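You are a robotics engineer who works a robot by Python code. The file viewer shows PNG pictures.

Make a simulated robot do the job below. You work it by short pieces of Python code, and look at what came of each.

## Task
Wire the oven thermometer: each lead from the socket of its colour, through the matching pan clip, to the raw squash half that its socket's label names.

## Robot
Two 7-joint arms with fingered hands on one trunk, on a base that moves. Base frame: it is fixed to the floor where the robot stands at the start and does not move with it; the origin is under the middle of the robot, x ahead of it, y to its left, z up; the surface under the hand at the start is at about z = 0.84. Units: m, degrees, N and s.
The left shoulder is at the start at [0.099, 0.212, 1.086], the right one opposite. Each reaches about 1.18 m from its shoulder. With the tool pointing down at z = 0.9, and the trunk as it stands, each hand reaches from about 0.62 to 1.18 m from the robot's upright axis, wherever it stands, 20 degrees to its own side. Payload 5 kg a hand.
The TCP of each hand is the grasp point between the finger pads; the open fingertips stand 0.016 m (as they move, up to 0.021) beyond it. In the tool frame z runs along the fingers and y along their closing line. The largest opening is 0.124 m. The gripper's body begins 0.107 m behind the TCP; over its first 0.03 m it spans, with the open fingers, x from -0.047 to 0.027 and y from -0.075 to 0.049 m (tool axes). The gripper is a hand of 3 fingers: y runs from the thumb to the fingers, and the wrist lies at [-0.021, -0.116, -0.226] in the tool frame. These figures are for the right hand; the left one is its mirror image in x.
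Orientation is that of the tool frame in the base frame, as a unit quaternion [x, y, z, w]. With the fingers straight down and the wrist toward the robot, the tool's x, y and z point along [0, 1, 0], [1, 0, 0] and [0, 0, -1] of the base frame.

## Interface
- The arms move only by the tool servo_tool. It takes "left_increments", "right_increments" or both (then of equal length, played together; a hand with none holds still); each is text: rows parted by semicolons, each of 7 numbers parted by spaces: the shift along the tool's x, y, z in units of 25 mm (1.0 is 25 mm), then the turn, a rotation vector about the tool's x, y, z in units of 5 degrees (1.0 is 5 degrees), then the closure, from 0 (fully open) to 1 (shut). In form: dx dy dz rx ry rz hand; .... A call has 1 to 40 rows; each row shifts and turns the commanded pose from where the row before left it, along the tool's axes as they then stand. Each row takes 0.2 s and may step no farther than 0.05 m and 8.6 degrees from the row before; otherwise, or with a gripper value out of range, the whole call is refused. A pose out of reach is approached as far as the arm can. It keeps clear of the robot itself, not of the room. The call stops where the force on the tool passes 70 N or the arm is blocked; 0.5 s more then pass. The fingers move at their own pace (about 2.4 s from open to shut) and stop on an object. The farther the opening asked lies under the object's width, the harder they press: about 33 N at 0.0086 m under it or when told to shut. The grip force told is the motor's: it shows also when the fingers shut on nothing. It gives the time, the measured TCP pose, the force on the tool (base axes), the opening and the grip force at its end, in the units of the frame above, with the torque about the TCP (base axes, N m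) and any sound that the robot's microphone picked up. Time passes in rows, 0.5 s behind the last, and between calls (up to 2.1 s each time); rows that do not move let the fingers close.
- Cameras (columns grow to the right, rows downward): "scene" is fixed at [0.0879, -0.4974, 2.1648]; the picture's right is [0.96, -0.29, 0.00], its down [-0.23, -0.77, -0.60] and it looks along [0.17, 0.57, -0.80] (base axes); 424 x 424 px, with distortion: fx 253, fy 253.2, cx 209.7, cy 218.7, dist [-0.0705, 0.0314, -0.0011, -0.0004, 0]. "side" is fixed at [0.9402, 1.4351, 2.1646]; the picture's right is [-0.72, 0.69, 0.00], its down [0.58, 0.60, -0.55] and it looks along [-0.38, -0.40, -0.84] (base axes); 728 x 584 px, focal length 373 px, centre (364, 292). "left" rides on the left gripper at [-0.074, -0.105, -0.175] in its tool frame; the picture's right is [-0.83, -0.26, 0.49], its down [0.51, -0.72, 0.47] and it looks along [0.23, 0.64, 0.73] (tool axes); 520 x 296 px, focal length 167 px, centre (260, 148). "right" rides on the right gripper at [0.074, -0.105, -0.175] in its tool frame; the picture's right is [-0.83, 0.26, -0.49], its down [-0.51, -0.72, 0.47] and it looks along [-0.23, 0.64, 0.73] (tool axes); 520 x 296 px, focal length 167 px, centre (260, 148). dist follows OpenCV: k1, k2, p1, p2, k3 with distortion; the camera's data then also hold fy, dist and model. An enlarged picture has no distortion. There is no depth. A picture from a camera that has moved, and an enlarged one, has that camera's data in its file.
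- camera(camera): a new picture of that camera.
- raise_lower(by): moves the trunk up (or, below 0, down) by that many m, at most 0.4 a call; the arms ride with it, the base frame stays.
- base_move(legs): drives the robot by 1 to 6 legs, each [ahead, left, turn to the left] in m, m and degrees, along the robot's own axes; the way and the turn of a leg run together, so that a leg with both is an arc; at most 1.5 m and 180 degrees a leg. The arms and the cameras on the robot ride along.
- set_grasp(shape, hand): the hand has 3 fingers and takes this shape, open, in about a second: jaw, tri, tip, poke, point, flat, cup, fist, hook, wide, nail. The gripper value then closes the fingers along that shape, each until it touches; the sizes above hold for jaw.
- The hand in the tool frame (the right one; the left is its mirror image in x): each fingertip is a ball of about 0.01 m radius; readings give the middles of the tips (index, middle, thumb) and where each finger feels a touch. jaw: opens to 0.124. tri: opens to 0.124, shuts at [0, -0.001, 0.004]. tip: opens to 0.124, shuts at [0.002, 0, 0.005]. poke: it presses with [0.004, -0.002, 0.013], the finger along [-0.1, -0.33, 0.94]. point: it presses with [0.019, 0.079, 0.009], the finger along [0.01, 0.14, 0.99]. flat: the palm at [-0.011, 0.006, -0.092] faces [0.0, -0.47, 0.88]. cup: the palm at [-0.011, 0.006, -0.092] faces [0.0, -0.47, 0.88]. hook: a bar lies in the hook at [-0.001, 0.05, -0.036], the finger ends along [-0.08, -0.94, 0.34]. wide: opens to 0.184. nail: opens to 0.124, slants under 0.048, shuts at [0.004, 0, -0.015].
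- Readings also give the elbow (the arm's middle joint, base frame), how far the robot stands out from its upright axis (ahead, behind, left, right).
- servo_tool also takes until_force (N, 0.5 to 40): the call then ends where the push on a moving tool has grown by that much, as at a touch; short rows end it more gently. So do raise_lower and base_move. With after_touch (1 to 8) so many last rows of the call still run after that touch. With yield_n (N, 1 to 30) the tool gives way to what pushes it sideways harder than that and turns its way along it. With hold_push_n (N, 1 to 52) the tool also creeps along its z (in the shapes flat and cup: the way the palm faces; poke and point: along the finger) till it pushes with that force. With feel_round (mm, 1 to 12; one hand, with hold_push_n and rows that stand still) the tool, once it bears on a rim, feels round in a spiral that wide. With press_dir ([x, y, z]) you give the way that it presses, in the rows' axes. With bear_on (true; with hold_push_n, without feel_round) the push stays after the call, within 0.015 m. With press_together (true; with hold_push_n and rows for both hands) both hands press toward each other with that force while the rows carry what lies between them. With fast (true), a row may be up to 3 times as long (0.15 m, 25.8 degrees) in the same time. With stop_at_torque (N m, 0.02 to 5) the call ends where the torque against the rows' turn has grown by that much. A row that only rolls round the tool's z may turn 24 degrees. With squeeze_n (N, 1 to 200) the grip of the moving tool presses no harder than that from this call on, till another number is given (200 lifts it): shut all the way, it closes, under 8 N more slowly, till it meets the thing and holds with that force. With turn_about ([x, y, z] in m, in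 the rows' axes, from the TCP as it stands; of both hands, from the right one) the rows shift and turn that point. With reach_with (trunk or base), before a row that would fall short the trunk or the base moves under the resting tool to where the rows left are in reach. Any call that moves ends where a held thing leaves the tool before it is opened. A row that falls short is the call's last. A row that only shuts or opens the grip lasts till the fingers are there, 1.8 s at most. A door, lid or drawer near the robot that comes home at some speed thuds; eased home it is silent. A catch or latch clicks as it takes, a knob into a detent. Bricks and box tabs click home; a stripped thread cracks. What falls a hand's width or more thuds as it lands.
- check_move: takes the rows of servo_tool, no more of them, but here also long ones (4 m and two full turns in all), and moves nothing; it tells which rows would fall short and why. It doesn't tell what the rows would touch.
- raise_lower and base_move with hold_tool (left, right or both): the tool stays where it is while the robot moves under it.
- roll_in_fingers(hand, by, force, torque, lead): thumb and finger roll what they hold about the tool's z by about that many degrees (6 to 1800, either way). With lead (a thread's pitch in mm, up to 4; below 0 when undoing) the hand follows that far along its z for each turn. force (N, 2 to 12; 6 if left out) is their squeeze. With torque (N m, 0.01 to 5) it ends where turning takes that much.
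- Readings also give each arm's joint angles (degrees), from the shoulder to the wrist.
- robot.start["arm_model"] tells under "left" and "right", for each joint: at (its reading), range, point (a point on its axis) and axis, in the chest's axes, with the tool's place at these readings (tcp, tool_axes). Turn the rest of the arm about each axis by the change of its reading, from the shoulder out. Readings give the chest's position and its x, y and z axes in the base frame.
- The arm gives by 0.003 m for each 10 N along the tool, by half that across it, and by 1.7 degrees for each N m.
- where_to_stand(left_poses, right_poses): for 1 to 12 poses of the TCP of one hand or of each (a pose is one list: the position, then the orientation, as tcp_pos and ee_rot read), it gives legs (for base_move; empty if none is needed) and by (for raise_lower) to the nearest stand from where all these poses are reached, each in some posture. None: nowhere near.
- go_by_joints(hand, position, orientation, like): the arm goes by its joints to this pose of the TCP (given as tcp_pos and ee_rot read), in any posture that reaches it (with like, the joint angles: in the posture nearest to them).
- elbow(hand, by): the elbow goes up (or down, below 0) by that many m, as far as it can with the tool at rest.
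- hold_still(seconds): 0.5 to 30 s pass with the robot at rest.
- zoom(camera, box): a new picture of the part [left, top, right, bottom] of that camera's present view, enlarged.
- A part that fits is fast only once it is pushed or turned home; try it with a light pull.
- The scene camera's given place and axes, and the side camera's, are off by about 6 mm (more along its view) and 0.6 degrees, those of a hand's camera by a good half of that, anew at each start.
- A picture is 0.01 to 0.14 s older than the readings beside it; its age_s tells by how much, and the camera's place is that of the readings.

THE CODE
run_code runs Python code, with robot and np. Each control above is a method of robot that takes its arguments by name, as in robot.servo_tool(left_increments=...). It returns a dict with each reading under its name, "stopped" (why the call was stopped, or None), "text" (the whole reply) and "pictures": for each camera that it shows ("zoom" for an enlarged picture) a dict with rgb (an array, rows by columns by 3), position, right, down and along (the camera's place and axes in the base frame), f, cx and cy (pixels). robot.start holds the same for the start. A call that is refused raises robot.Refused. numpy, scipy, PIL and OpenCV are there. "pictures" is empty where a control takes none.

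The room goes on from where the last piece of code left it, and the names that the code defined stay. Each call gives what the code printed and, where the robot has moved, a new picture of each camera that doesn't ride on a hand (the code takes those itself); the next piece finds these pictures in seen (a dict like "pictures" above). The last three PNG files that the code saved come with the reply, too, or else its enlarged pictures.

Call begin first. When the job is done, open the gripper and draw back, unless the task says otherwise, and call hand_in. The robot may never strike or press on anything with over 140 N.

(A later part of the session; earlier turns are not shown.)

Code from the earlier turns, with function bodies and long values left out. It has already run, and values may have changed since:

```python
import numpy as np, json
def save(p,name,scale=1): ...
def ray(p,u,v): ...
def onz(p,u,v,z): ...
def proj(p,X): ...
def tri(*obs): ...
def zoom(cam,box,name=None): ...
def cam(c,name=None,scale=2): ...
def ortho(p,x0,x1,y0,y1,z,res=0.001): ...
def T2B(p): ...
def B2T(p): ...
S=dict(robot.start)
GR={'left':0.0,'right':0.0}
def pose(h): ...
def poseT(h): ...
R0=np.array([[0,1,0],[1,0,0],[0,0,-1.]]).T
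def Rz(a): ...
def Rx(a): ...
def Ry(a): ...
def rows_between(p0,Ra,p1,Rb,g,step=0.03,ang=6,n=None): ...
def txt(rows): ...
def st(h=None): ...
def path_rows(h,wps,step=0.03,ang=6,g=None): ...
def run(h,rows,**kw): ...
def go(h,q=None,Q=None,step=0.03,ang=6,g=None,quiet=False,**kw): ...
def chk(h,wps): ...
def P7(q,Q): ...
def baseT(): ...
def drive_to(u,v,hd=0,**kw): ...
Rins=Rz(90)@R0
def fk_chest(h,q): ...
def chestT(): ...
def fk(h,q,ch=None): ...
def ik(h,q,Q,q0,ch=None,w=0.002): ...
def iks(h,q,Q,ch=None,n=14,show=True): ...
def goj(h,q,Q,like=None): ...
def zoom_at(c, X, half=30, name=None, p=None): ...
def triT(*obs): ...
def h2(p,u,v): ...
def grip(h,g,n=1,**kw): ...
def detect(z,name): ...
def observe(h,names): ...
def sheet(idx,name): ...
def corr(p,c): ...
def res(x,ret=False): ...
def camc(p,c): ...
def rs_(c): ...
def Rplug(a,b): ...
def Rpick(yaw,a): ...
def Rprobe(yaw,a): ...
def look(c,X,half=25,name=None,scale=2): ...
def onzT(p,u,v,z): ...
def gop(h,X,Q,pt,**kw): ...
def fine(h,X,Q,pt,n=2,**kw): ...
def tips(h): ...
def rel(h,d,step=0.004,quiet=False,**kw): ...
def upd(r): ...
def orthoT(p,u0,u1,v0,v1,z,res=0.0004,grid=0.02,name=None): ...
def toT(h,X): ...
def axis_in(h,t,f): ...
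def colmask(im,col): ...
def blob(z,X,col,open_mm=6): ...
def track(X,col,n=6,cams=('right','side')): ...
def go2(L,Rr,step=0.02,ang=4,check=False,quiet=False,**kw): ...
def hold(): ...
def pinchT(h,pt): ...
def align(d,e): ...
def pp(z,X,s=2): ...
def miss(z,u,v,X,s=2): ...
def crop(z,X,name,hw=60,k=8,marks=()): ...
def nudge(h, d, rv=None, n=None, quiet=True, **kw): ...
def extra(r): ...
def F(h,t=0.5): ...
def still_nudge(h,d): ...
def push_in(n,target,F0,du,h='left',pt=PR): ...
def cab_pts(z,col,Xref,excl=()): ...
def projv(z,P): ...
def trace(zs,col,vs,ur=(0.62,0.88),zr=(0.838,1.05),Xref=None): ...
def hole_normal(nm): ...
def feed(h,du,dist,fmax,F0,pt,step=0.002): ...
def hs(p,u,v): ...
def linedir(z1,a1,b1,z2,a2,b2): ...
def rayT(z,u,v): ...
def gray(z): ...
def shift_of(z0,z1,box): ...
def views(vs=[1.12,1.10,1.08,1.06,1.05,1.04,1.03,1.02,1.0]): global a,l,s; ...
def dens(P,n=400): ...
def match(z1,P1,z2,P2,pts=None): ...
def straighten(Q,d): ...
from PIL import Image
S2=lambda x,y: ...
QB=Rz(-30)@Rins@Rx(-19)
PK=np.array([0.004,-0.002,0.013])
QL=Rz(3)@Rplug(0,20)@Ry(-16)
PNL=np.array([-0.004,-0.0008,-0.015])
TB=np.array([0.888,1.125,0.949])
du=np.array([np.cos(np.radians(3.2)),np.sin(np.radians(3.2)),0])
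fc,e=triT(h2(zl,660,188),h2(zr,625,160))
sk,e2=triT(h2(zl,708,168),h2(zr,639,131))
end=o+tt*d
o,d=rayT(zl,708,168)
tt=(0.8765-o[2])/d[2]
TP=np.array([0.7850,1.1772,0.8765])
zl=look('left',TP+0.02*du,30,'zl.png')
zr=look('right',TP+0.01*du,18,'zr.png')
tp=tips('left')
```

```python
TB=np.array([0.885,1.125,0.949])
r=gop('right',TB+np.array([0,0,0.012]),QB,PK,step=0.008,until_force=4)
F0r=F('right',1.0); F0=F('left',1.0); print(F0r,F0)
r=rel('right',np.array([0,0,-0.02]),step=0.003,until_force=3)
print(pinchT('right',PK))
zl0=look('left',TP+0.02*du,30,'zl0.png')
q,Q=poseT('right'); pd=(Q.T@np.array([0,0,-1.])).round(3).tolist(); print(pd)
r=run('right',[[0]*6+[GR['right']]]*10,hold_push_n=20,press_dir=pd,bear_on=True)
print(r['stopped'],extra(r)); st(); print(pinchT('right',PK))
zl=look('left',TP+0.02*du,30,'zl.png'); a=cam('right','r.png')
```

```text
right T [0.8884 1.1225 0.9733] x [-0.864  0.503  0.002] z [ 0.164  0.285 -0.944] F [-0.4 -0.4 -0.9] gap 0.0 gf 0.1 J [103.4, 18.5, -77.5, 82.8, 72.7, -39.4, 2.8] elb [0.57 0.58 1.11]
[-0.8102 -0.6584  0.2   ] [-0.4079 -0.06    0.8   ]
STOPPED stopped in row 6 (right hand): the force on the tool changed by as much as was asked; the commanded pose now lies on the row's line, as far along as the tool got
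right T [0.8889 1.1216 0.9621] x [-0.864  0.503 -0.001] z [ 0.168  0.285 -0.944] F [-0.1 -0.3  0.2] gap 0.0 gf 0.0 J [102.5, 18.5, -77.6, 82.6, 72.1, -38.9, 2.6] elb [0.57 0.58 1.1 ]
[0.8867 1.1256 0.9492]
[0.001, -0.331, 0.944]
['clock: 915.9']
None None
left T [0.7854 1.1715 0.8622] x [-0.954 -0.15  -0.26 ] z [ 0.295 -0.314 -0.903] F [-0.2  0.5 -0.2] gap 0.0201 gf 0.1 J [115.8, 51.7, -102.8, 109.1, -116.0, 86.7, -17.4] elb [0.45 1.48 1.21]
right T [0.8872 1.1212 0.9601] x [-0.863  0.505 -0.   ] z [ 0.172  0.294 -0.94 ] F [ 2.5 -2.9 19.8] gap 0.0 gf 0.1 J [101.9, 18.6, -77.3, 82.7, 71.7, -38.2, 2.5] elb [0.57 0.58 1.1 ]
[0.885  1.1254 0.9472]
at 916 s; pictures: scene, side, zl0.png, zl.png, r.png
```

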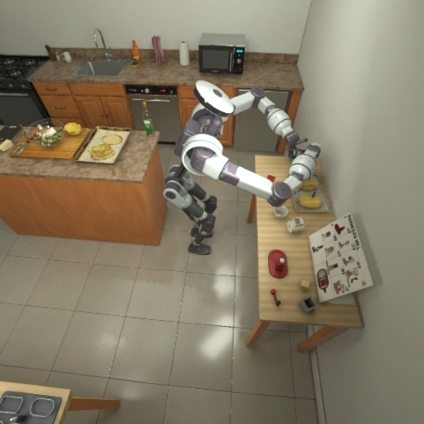

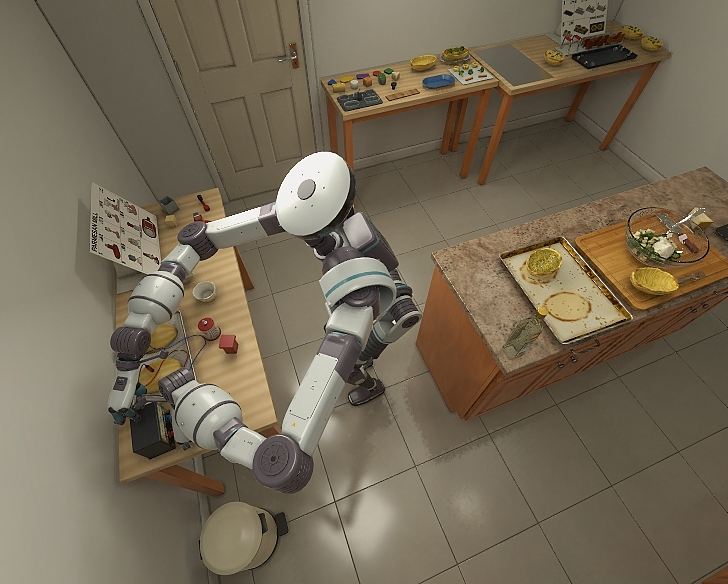

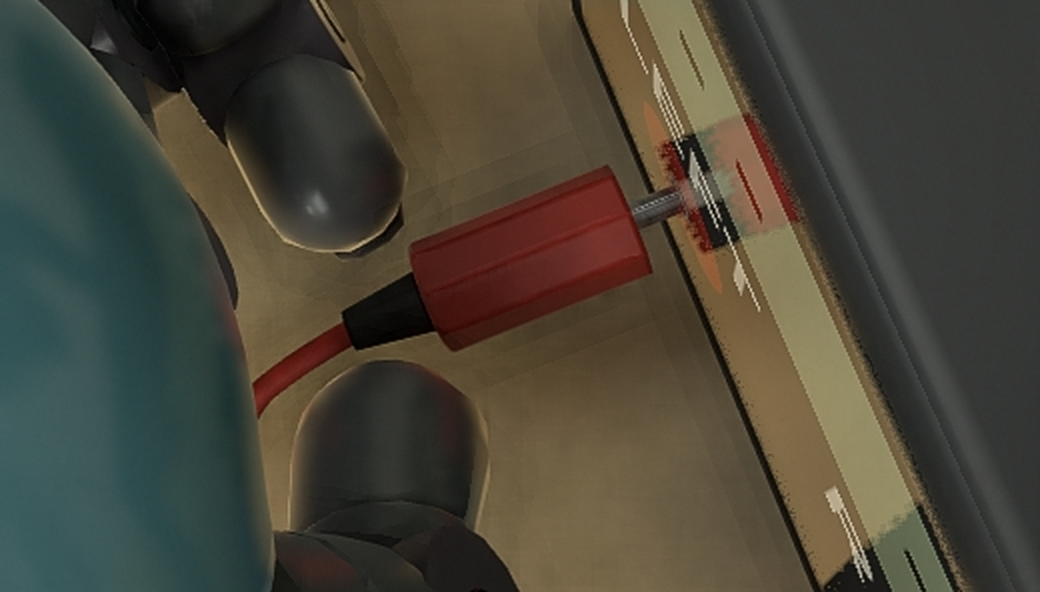

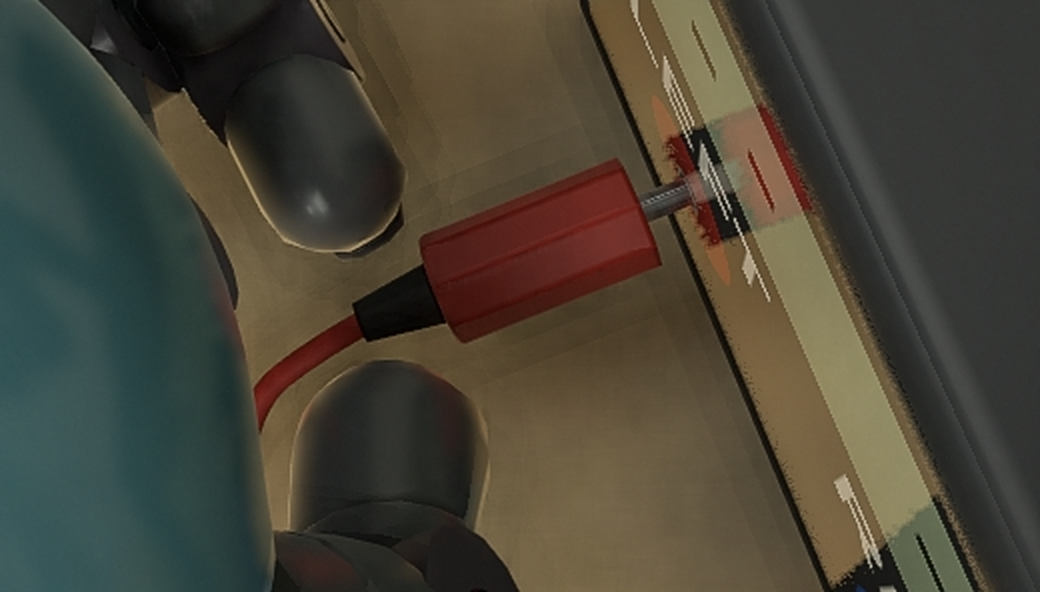

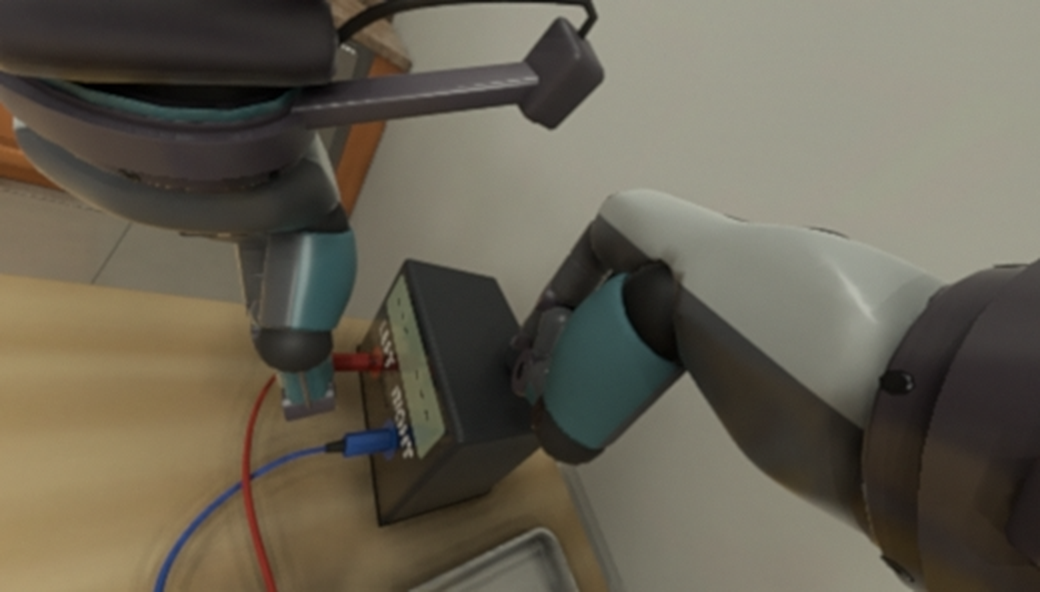

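```python
r=nudge('left',0.002*du,n=2)
r=run('left',[[0]*6+[1.0]]*5,squeeze_n=14); GR['left']=1.0
print(F('left',1.0)-F0); st(); print(tips('left'))
zl=look('left',TP+0.02*du,30,'zl.png'); zr=look('right',TP+0.02*du,30,'zr.png')
```

```text
left moved [ 1.3 -0.1 -0.4] F [-0.1  0.5  1. ] gap 0.0201 []
[-2.0078  1.9846 -1.4   ]
left T [0.785  1.1709 0.8621] x [-0.953 -0.152 -0.262] z [ 0.298 -0.315 -0.901] F [-2.4  1.9 -0.6] gap 0.0016 gf 14.3 J [115.7, 51.5, -102.7, 108.6, -115.9, 86.6, -17.5] elb [0.45 1.48 1.2 ]
right T [0.8857 1.1194 0.9598] x [-0.864  0.504 -0.001] z [ 0.172  0.292 -0.941] F [-2.2 -6.7 18. ] gap 0.0 gf 0.0 J [101.9, 18.7, -77.3, 82.8, 71.8, -38.3, 2.4] elb [0.57 0.58 1.1 ]
[[0.7873 1.1869 0.8739]
 [0.752  1.1878 0.9226]
 [0.7837 1.1637 0.882 ]]
at 921 s; pictures: scene, side, zl.png, zr.png
```

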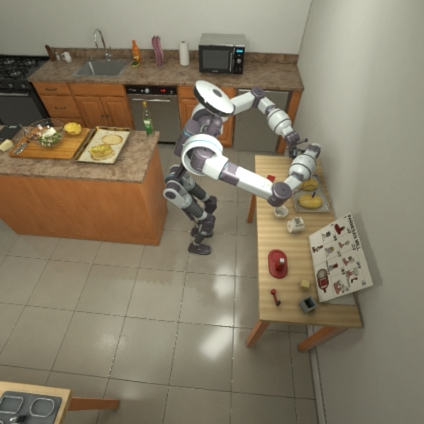

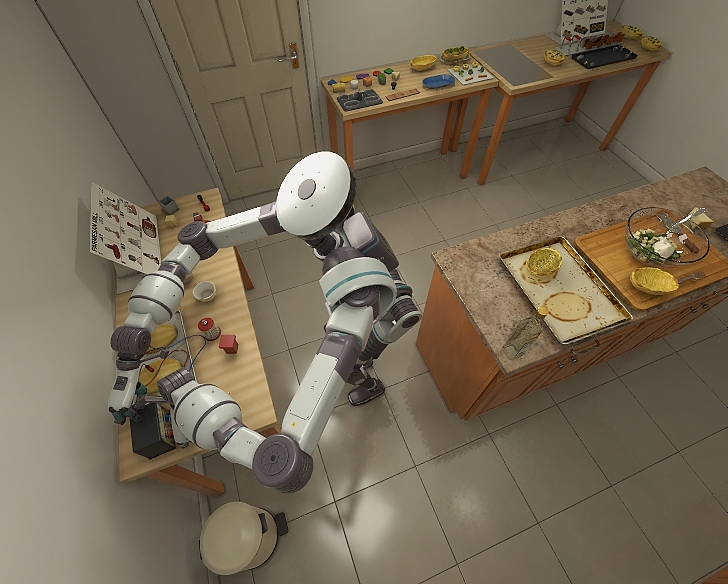

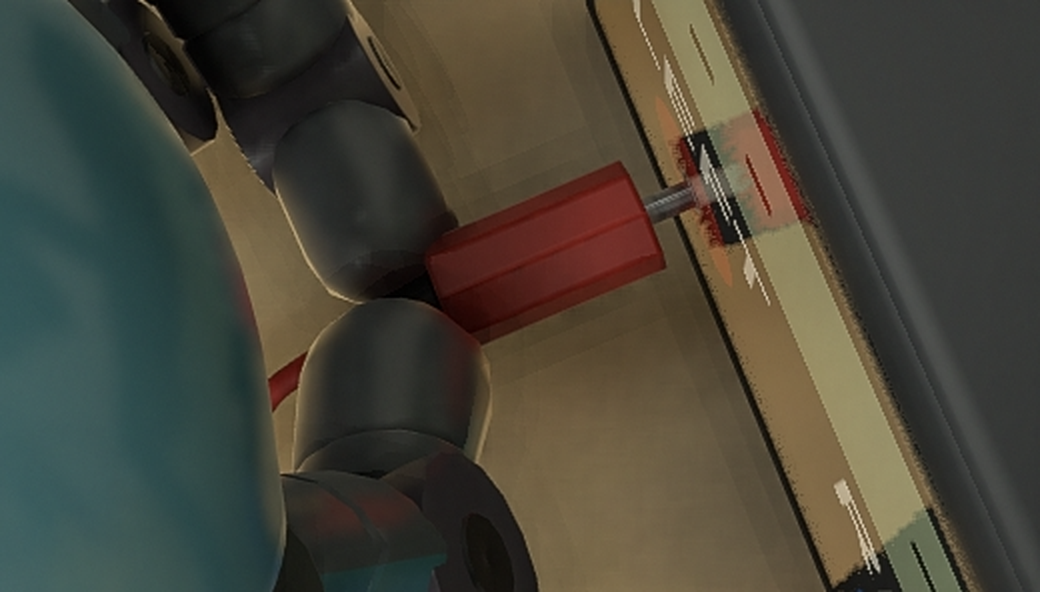

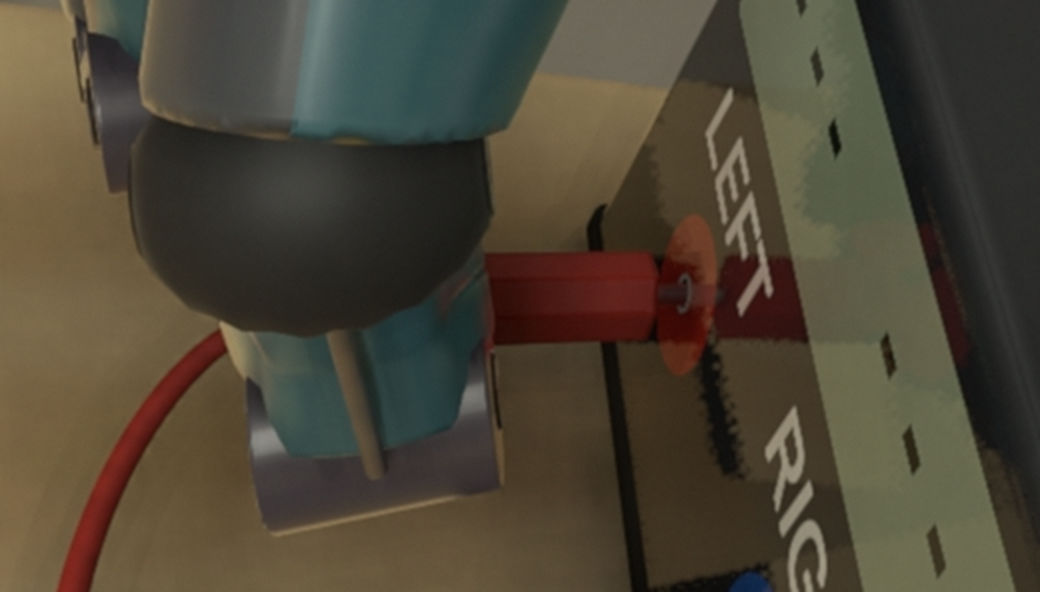

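```python
nv=np.array([-du[1],du[0],0])
p0=pinchT('left',PNL)
for i in range(14):
    f=F('left')-F0
    print(i,'F',round(-f@du,1),'side',round(f@nv,1),round(f[2],1),'moved',((pinchT('left',PNL)-p0)*1000).round(1), 'R',np.round(S['right_force'],1), [x for x in r['text'].split('\n') if 'sound' in x.lower() or 'click' in x.lower()])
    if -f@du>15: break
    lat=np.clip(f@nv*0.00015,-0.0005,0.0005)*nv+np.array([0,0,np.clip(f[2]*0.00015,-0.0005,0.0005)])
    r=still_nudge('left',0.0013*du+lat)
zl=look('left',TP+0.025*du,30,'zl.png'); zr=look('right',TP+0.02*du,30,'zr.png')
```

```text
0 F 1.8 side 2.9 -0.8 moved [0. 0. 0.] R [-4.7 -6.1 18.6] []
Traceback (most recent call last):
  File "code167", line 5, in <module>
    print(i,'F',round(-f@du,1),'side',round(f@nv,1),round(f[2],1),'moved',((pinchT('left',PNL)-p0)*1000).round(1), 'R',np.round(S['right_force'],1), [x for x in r['text'].split('\n') if 'sound' in x.lower() or 'click' in x.lower()])
                                                                                                                                                                 ~^^^^^^^^
IndexError: only integers, slices (`:`), ellipsis (`...`), numpy.newaxis (`None`) and integer or boolean arrays are valid indices
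at 923 s; pictures: scene, side
```

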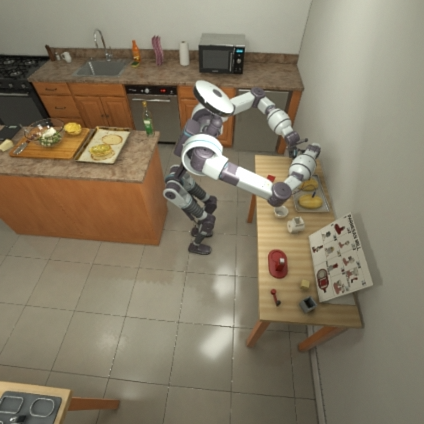

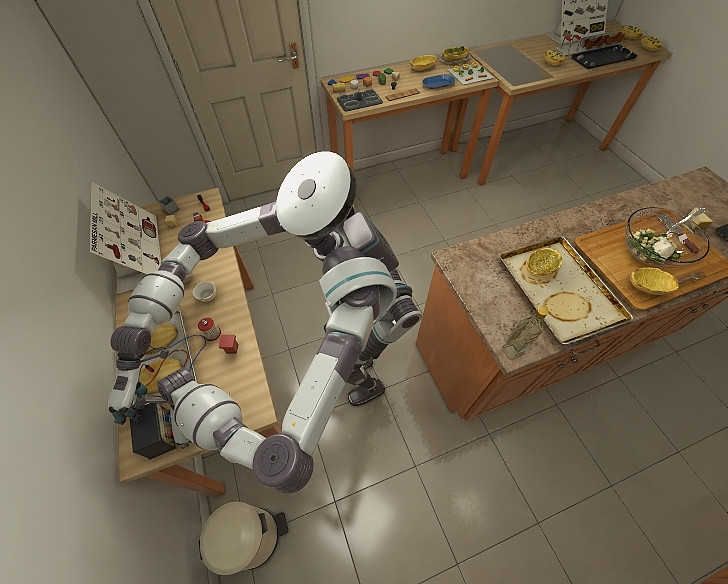

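```python
def snd(): return [x for x in S['text'].split('\n') if 'sound' in x.lower() or 'click' in x.lower() or 'hear' in x.lower()]
for i in range(14):
    f=F('left')-F0
    print(i,'F',round(-f@du,1),'side',round(f@nv,1),round(f[2],1),'moved',((pinchT('left',PNL)-p0)*1000).round(1), 'R',np.round(S['right_force'],1), snd())
    if -f@du>15: break
    lat=np.clip(f@nv*0.00015,-0.0005,0.0005)*nv+np.array([0,0,np.clip(f[2]*0.00015,-0.0005,0.0005)])
    _=still_nudge('left',0.0013*du+lat)
    if snd(): print(snd())
zl=look('left',TP+0.025*du,30,'zl.png'); zr=look('right',TP+0.02*du,30,'zr.png')
```

```text
0 F 3.5 side 1.1 -1.5 moved [ 0.2  0.6 -0.3] R [-4.9 -6.5 19.3] []
1 F 6.1 side 2.3 -1.6 moved [ 4.2  1.2 -0.7] R [-4.8 -6.1 20.4] []
2 F 7.1 side 1.3 -0.4 moved [3.9 0.9 0. ] R [-4.6 -7.3 20.7] []
3 F 9.6 side 2.0 -1.9 moved [ 5.8  2.4 -1.1] R [-4.6 -7.3 19.1] []
4 F 7.5 side 2.1 -0.3 moved [ 6.6  2.1 -2.7] R [-4.4 -6.6 19.1] []
['heard: snap']
5 F 6.1 side 2.4 0.0 moved [ 7.4  2.2 -0.9] R [-4.3 -6.8 19.4] []
6 F 6.3 side 1.4 -0.4 moved [ 8.1  3.  -0.9] R [-4.7 -6.3 19.2] []
7 F 9.6 side 1.0 -1.3 moved [9.4 3.5 0.3] R [-3.3 -7.4 20. ] []
8 F 14.3 side 1.7 -0.5 moved [9.7 3.4 0.1] R [-2.2 -6.8 19. ] []
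9 F 15.0 side 0.5 0.2 moved [8.8 4.  0.1] R [-1.6 -6.8 19. ] []
10 F 17.5 side 2.6 -1.4 moved [9.  4.  0.1] R [-1.4 -6.1 19.8] []
at 937 s; pictures: scene, side, zl.png, zr.png
```

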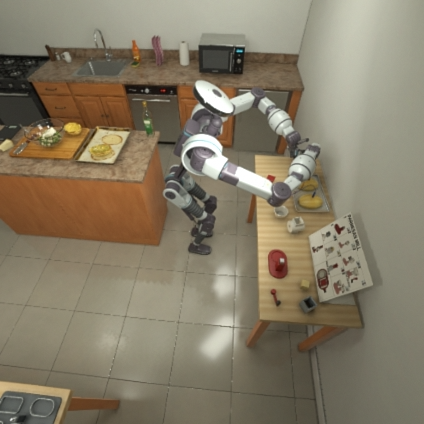

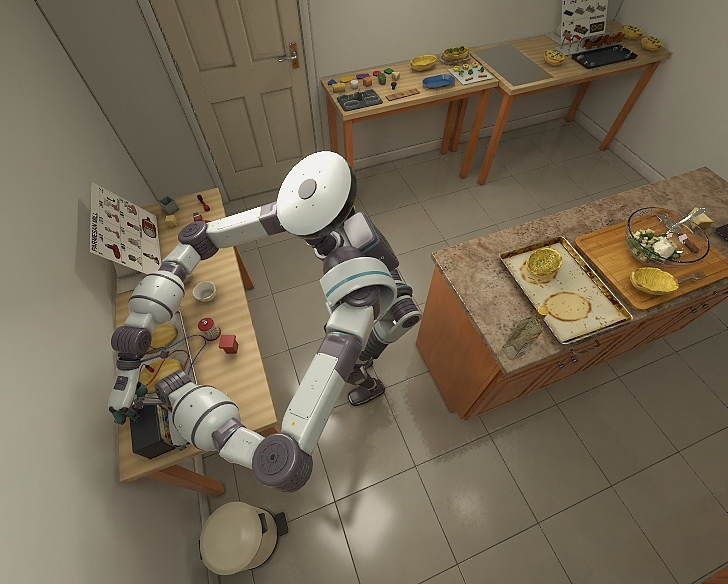

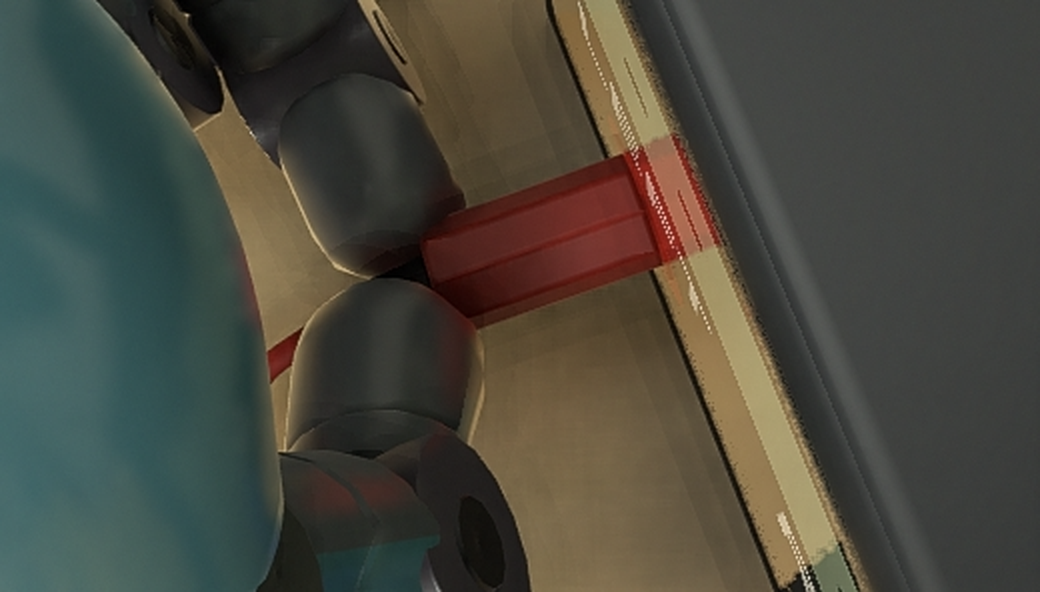

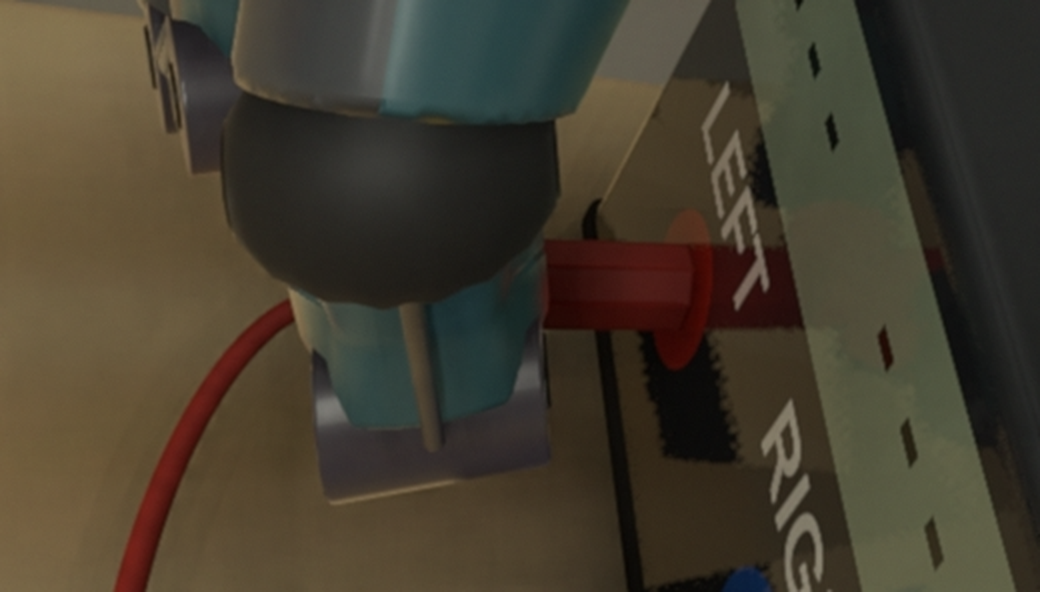

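```python
for i in range(9):
    f=F('left')-F0
    print(round(-f@du,1), snd())
    if -f@du<3.5: break
    _=still_nudge('left',-0.0012*du)
r=grip('left',0.82,3); print(snd())
q,Q=poseT('left')
r=go('left',q-0.035*Q[:,2],Q,step=0.005); print(snd())
zl=look('left',np.array([0.822,1.15,0.877]),45,'zl.png'); zr=look('right',np.array([0.815,1.15,0.877]),50,'zr.png')
```

```text
17.1 []
15.8 []
12.4 []
9.4 []
5.4 []
4.0 []
2.1 []
[]
left T [0.784  1.1856 0.8919] x [-0.953 -0.15  -0.264] z [ 0.299 -0.314 -0.901] F [-0.4 -0.2  0.8] gap 0.0228 gf 0.0 J [117.3, 53.8, -101.0, 110.0, -114.5, 88.5, -19.7] elb [0.44 1.49 1.21]
[]
at 951 s; pictures: scene, side, zl.png, zr.png
```

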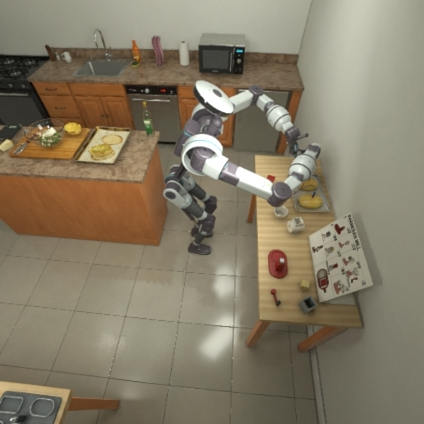

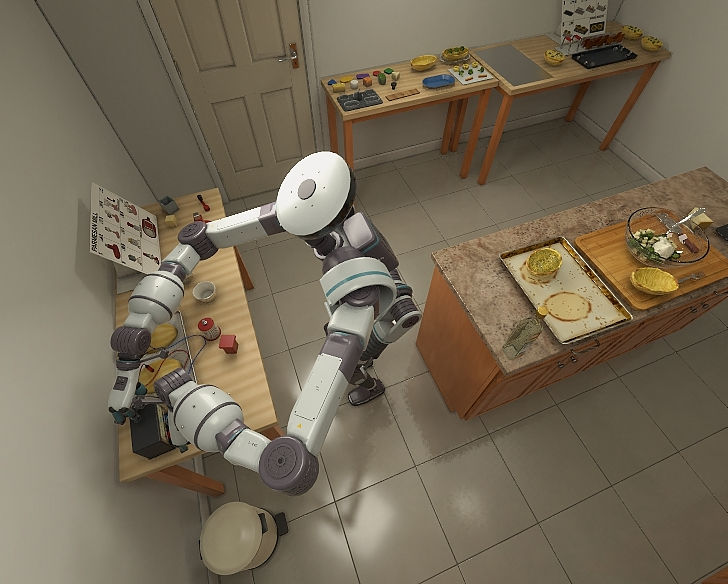

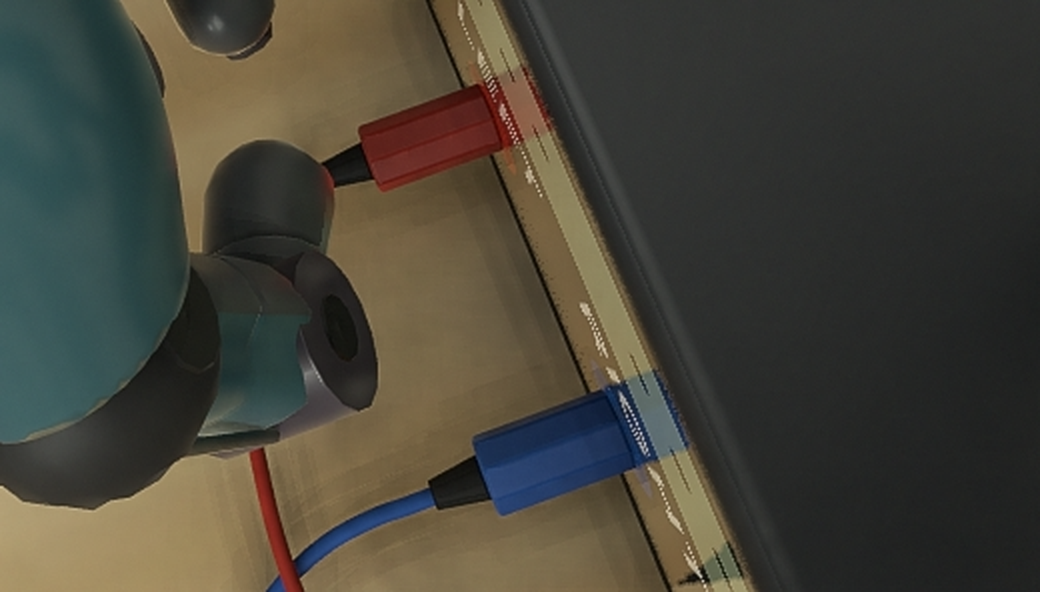

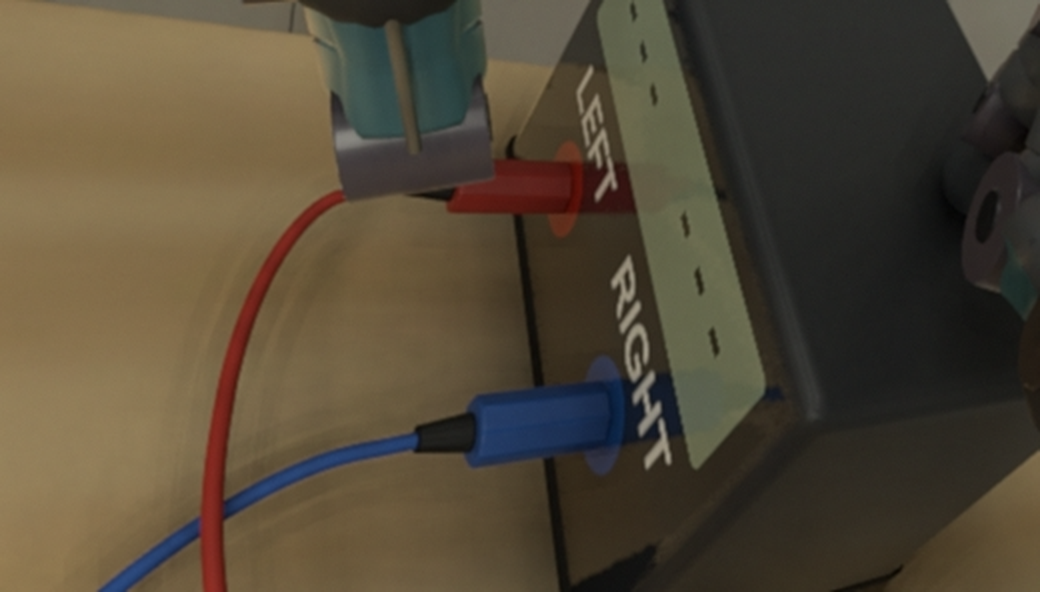

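```python
q,Q=poseT('left')
r=go('left',q+np.array([-0.05,0.02,0.06]),Q,step=0.01)
r=rel('right',np.array([0,0,0.012]),step=0.002); print(snd())
r=rel('right',np.array([0,0,0.08]),step=0.015)
r=go('right',np.array([0.83,0.97,1.13]),QB,step=0.015)
r=go('left',np.array([0.70,1.21,1.04]),QL,step=0.02)
r=go('left',np.array([0.63,1.17,1.03]),Rz(-8)@R0@Rx(-12),step=0.02,ang=5)
r=go('right',np.array([0.80,0.88,1.12]),Rprobe(5,48),step=0.015,ang=5)
Xc=np.array([0.77,1.036,0.875])
l=look('left',Xc,20,'l.png'); a=look('right',Xc,16,'r.png'); s=look('side',np.array([0.80,1.0,0.89]),62,'s.png',1)
```

```text
left T [0.7332 1.2048 0.9535] x [-0.953 -0.148 -0.264] z [ 0.299 -0.315 -0.901] F [-0.3  0.4  0.6] gap 0.0228 gf 0.2 J [122.2, 60.2, -99.5, 118.8, -111.0, 93.3, -19.5] elb [0.4  1.52 1.24]
right T [0.8863 1.1234 0.9615] x [-0.864  0.503  0.002] z [ 0.166  0.289 -0.943] F [-1.6 -2.1  4.1] gap 0.0 gf 0.1 J [102.1, 18.4, -77.0, 82.7, 71.8, -39.1, 2.4] elb [0.57 0.58 1.1 ]
[]
right T [0.8878 1.1227 1.0403] x [-0.864  0.503  0.003] z [ 0.164  0.287 -0.944] F [-0.6 -0.   0.2] gap 0.0 gf 0.0 J [106.8, 18.3, -74.6, 83.6, 74.8, -44.0, 3.5] elb [0.58 0.58 1.14]
right T [0.8289 0.9697 1.1299] x [-0.868  0.496 -0.006] z [ 0.166  0.28  -0.946] F [-0.   0.3 -0.7] gap 0.0 gf 0.0 J [110.1, 36.4, -69.3, 100.4, 84.1, -50.6, 1.9] elb [0.52 0.45 1.18]
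left T [0.696  1.21   1.0395] x [-0.954 -0.148 -0.26 ] z [ 0.295 -0.314 -0.903] F [-0.2  0.   0. ] gap 0.0228 gf 0.2 J [129.5, 63.6, -95.5, 124.3, -103.1, 100.8, -20.2] elb [0.37 1.54 1.26]
left T [0.6316 1.1701 1.0326] x [0.141 0.99  0.001] z [ 0.205 -0.028 -0.978] F [ 0.  -0.5  0.1] gap 0.0228 gf 0.0 J [127.6, 80.2, -100.6, 143.1, -133.7, 62.9, -113.2] elb [0.25 1.59 1.24]
right T [0.8    0.8787 1.122 ] x [-0.065  0.736  0.674] z [-0.059  0.671 -0.739] F [-0.1 -0.8  0.1] gap 0.0 gf 0.0 J [102.2, 49.6, -64.4, 111.3, 73.6, -53.5, 70.5] elb [0.45 0.36 1.16]
at 970 s; pictures: scene, side, l.png, r.png, s.png
```

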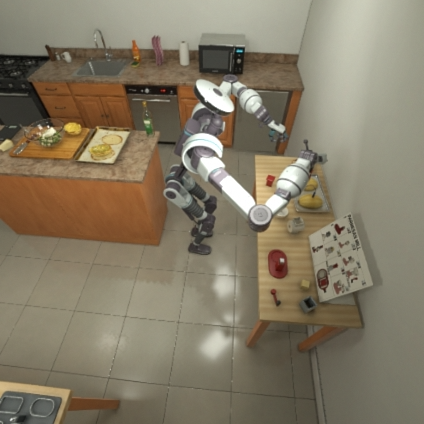

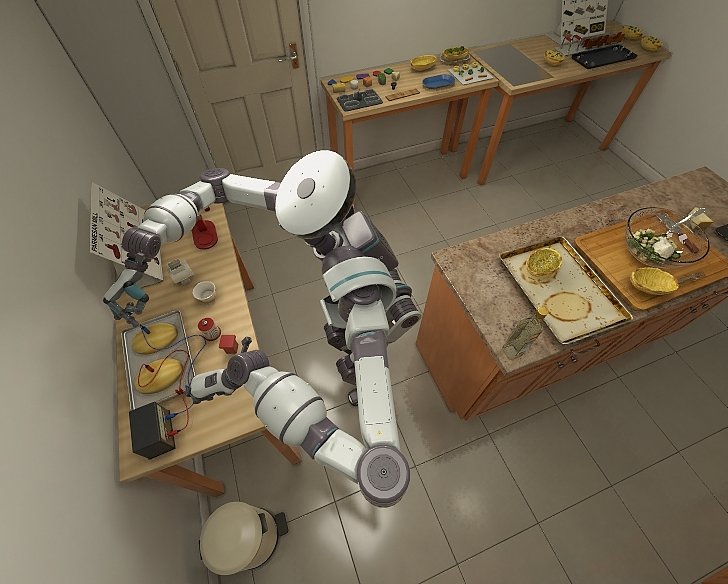

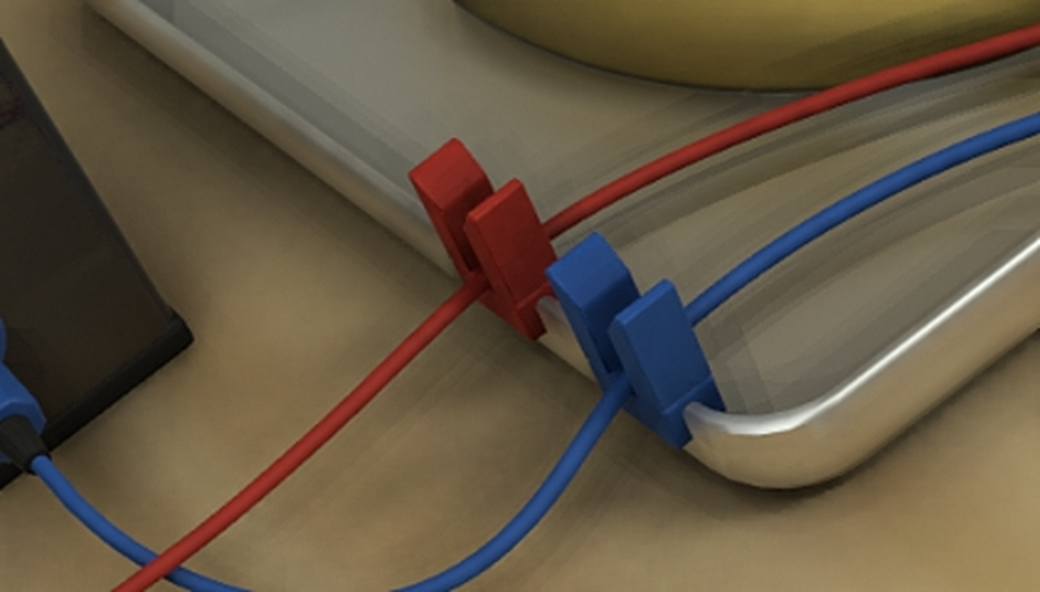

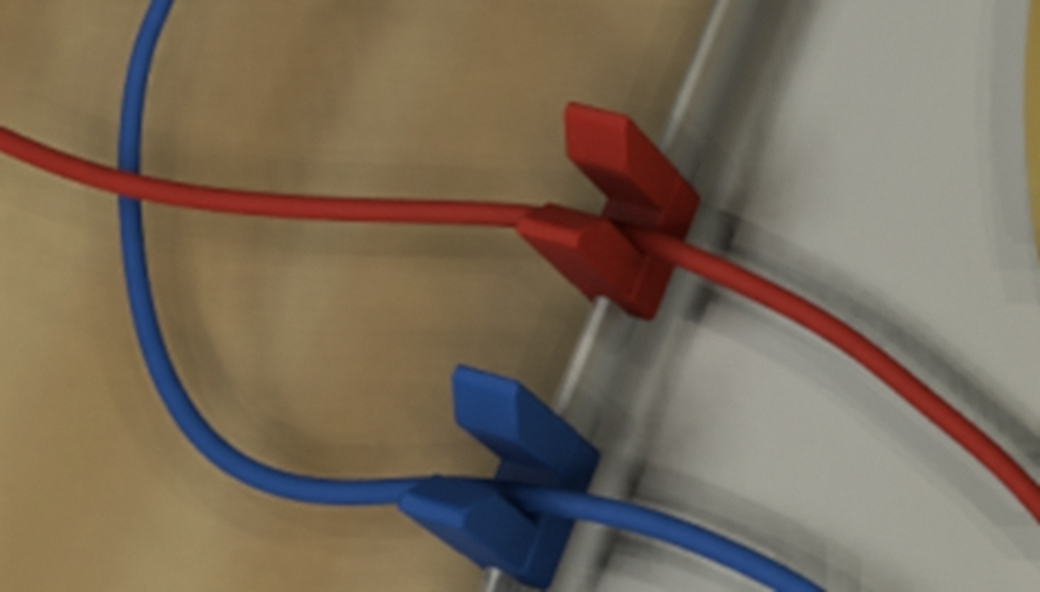

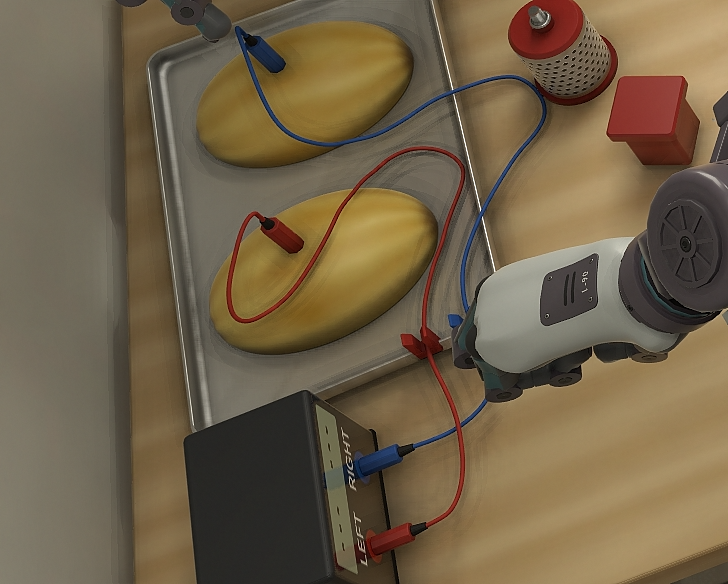

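```python
z1=look('left',np.array([0.853,0.936,0.915]),13,'p1.png'); z2=look('left',np.array([0.858,0.768,0.925]),13,'p2.png')
L=(np.array([0.64,1.20,1.20]),Rz(0)@R0@Rx(-12)); Rr=(np.array([0.68,0.72,1.22]),Rprobe(-10,55))
print(go2(L,Rr,check=True))
r=go2(L,Rr)
for h in ('left','right'):
    r=robot.set_grasp(shape='jaw',hand=h); upd(r); GR[h]=0
st()
```

```text
every row is in reach
left fingertips at the last pose, as now bent (base frame): [[1.064, 0.854, 1.217], [1.039, 0.884, 1.254], [1.025, 0.873, 1.211]]
right fingertips at the last pose, as now bent (base frame): [[0.908, 0.413, 1.219], [0.876, 0.374, 1.259], [0.888, 0.392, 1.265]]
left T [0.6392 1.2003 1.1997] x [ 0.003  1.    -0.001] z [ 0.212 -0.001 -0.977] F [-0.6  0.4  0.5] gap 0.0228 gf 0.0 J [139.1, 77.9, -86.2, 137.5, -111.5, 78.8, -118.2] elb [0.25 1.59 1.28]
right T [0.6782 0.7223 1.2211] x [0.145 0.809 0.569] z [ 0.099  0.56  -0.822] F [0.9 0.1 0.8] gap 0.0 gf 0.2 J [110.0, 70.6, -57.2, 129.2, 78.6, -69.6, 82.2] elb [0.31 0.26 1.23]
left T [0.639  1.2001 1.2001] x [ 0.003  1.    -0.001] z [ 0.21  -0.002 -0.978] F [-0.5  0.5 -0.1] gap 0.1159 gf 0.2 J [139.1, 77.9, -86.2, 137.6, -111.5, 78.8, -118.2] elb [0.25 1.59 1.28]
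right T [0.6781 0.7222 1.2211] x [0.145 0.809 0.569] z [ 0.099  0.56  -0.822] F [-0.3  0.2 -0.5] gap 0.1128 gf 0.0 J [110.0, 70.6, -57.2, 129.2, 78.6, -69.6, 82.2] elb [0.31 0.26 1.23]
at 975 s; pictures: scene, side, p1.png, p2.png
```

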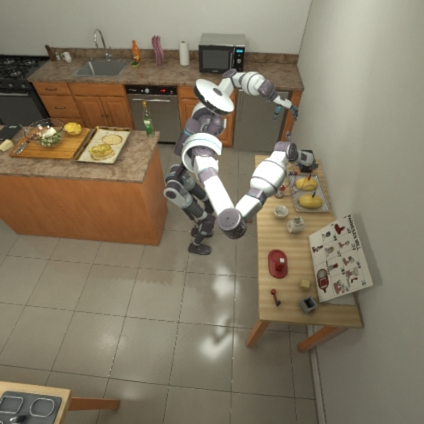

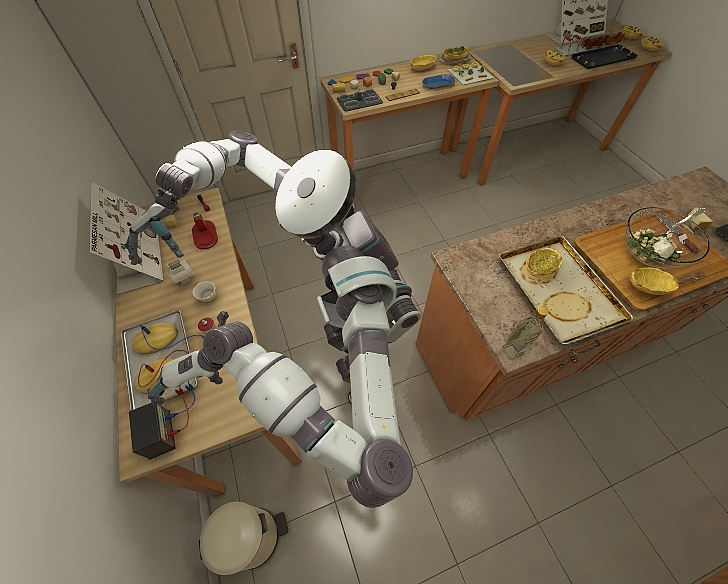

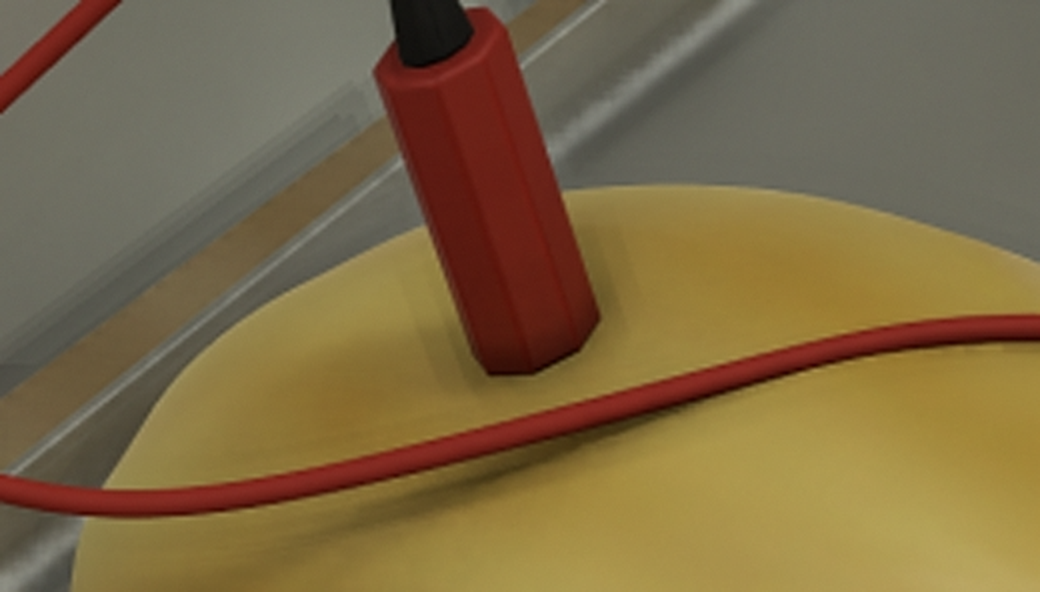

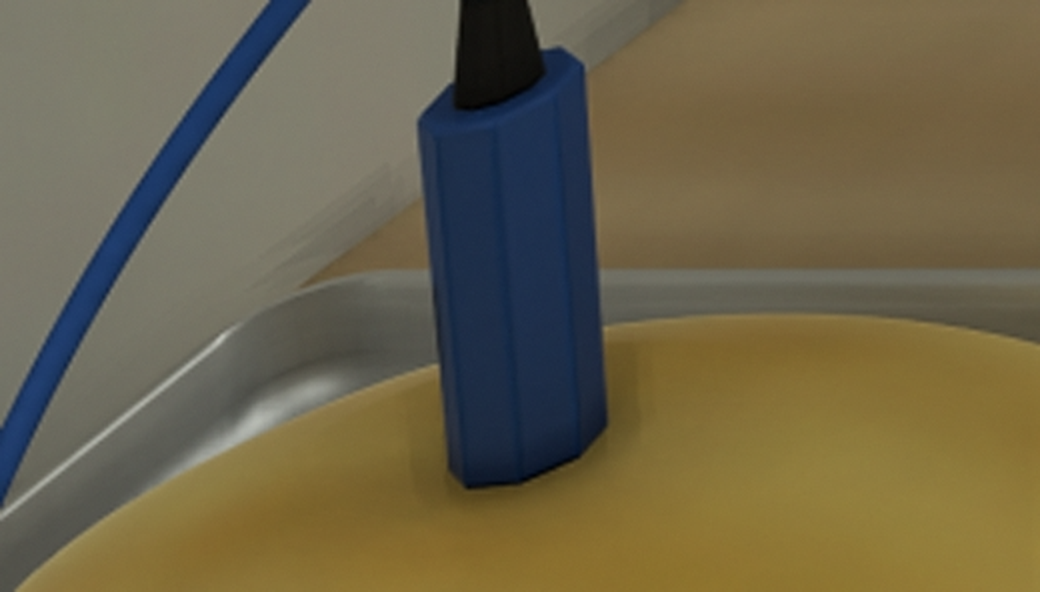

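```python
r=drive_to(0.04,0.47); r=drive_to(-0.12,0.356); r=drive_to(-0.28,0.33)
r=robot.hold_still(seconds=3); upd(r)
s=look('side',np.array([0.78,0.96,0.88]),62,'s.png',1)
now=robot.camera(camera='side')['pictures']['side']['rgb']; old=robot.start['pictures']['side']['rgb']
nowc=robot.camera(camera='scene')['pictures']['scene']['rgb']; oldc=robot.start['pictures']['scene']['rgb']
A=np.hstack([np.array(old)[175:490,85:295],np.array(now)[175:490,85:295]]); Image.fromarray(A).resize((A.shape[1]*3,A.shape[0]*3),Image.BICUBIC).save('cmp1.png')
B=np.hstack([np.array(oldc)[140:335,240:380],np.array(nowc)[140:335,240:380]]); Image.fromarray(B).resize((B.shape[1]*4,B.shape[0]*4),Image.BICUBIC).save('cmp2.png')
```

```text
stopped None [ 0.038  0.469 -0.5  ] [0.72, 0.261, 0.751, 0.742]
stopped None [-0.121  0.361 -0.3  ] [0.72, 0.261, 0.752, 0.741]
stopped None [-0.276  0.33  -0.4  ] [0.72, 0.261, 0.751, 0.741]
at 991 s; pictures: scene, side, s.png, cmp1.png, cmp2.png
```

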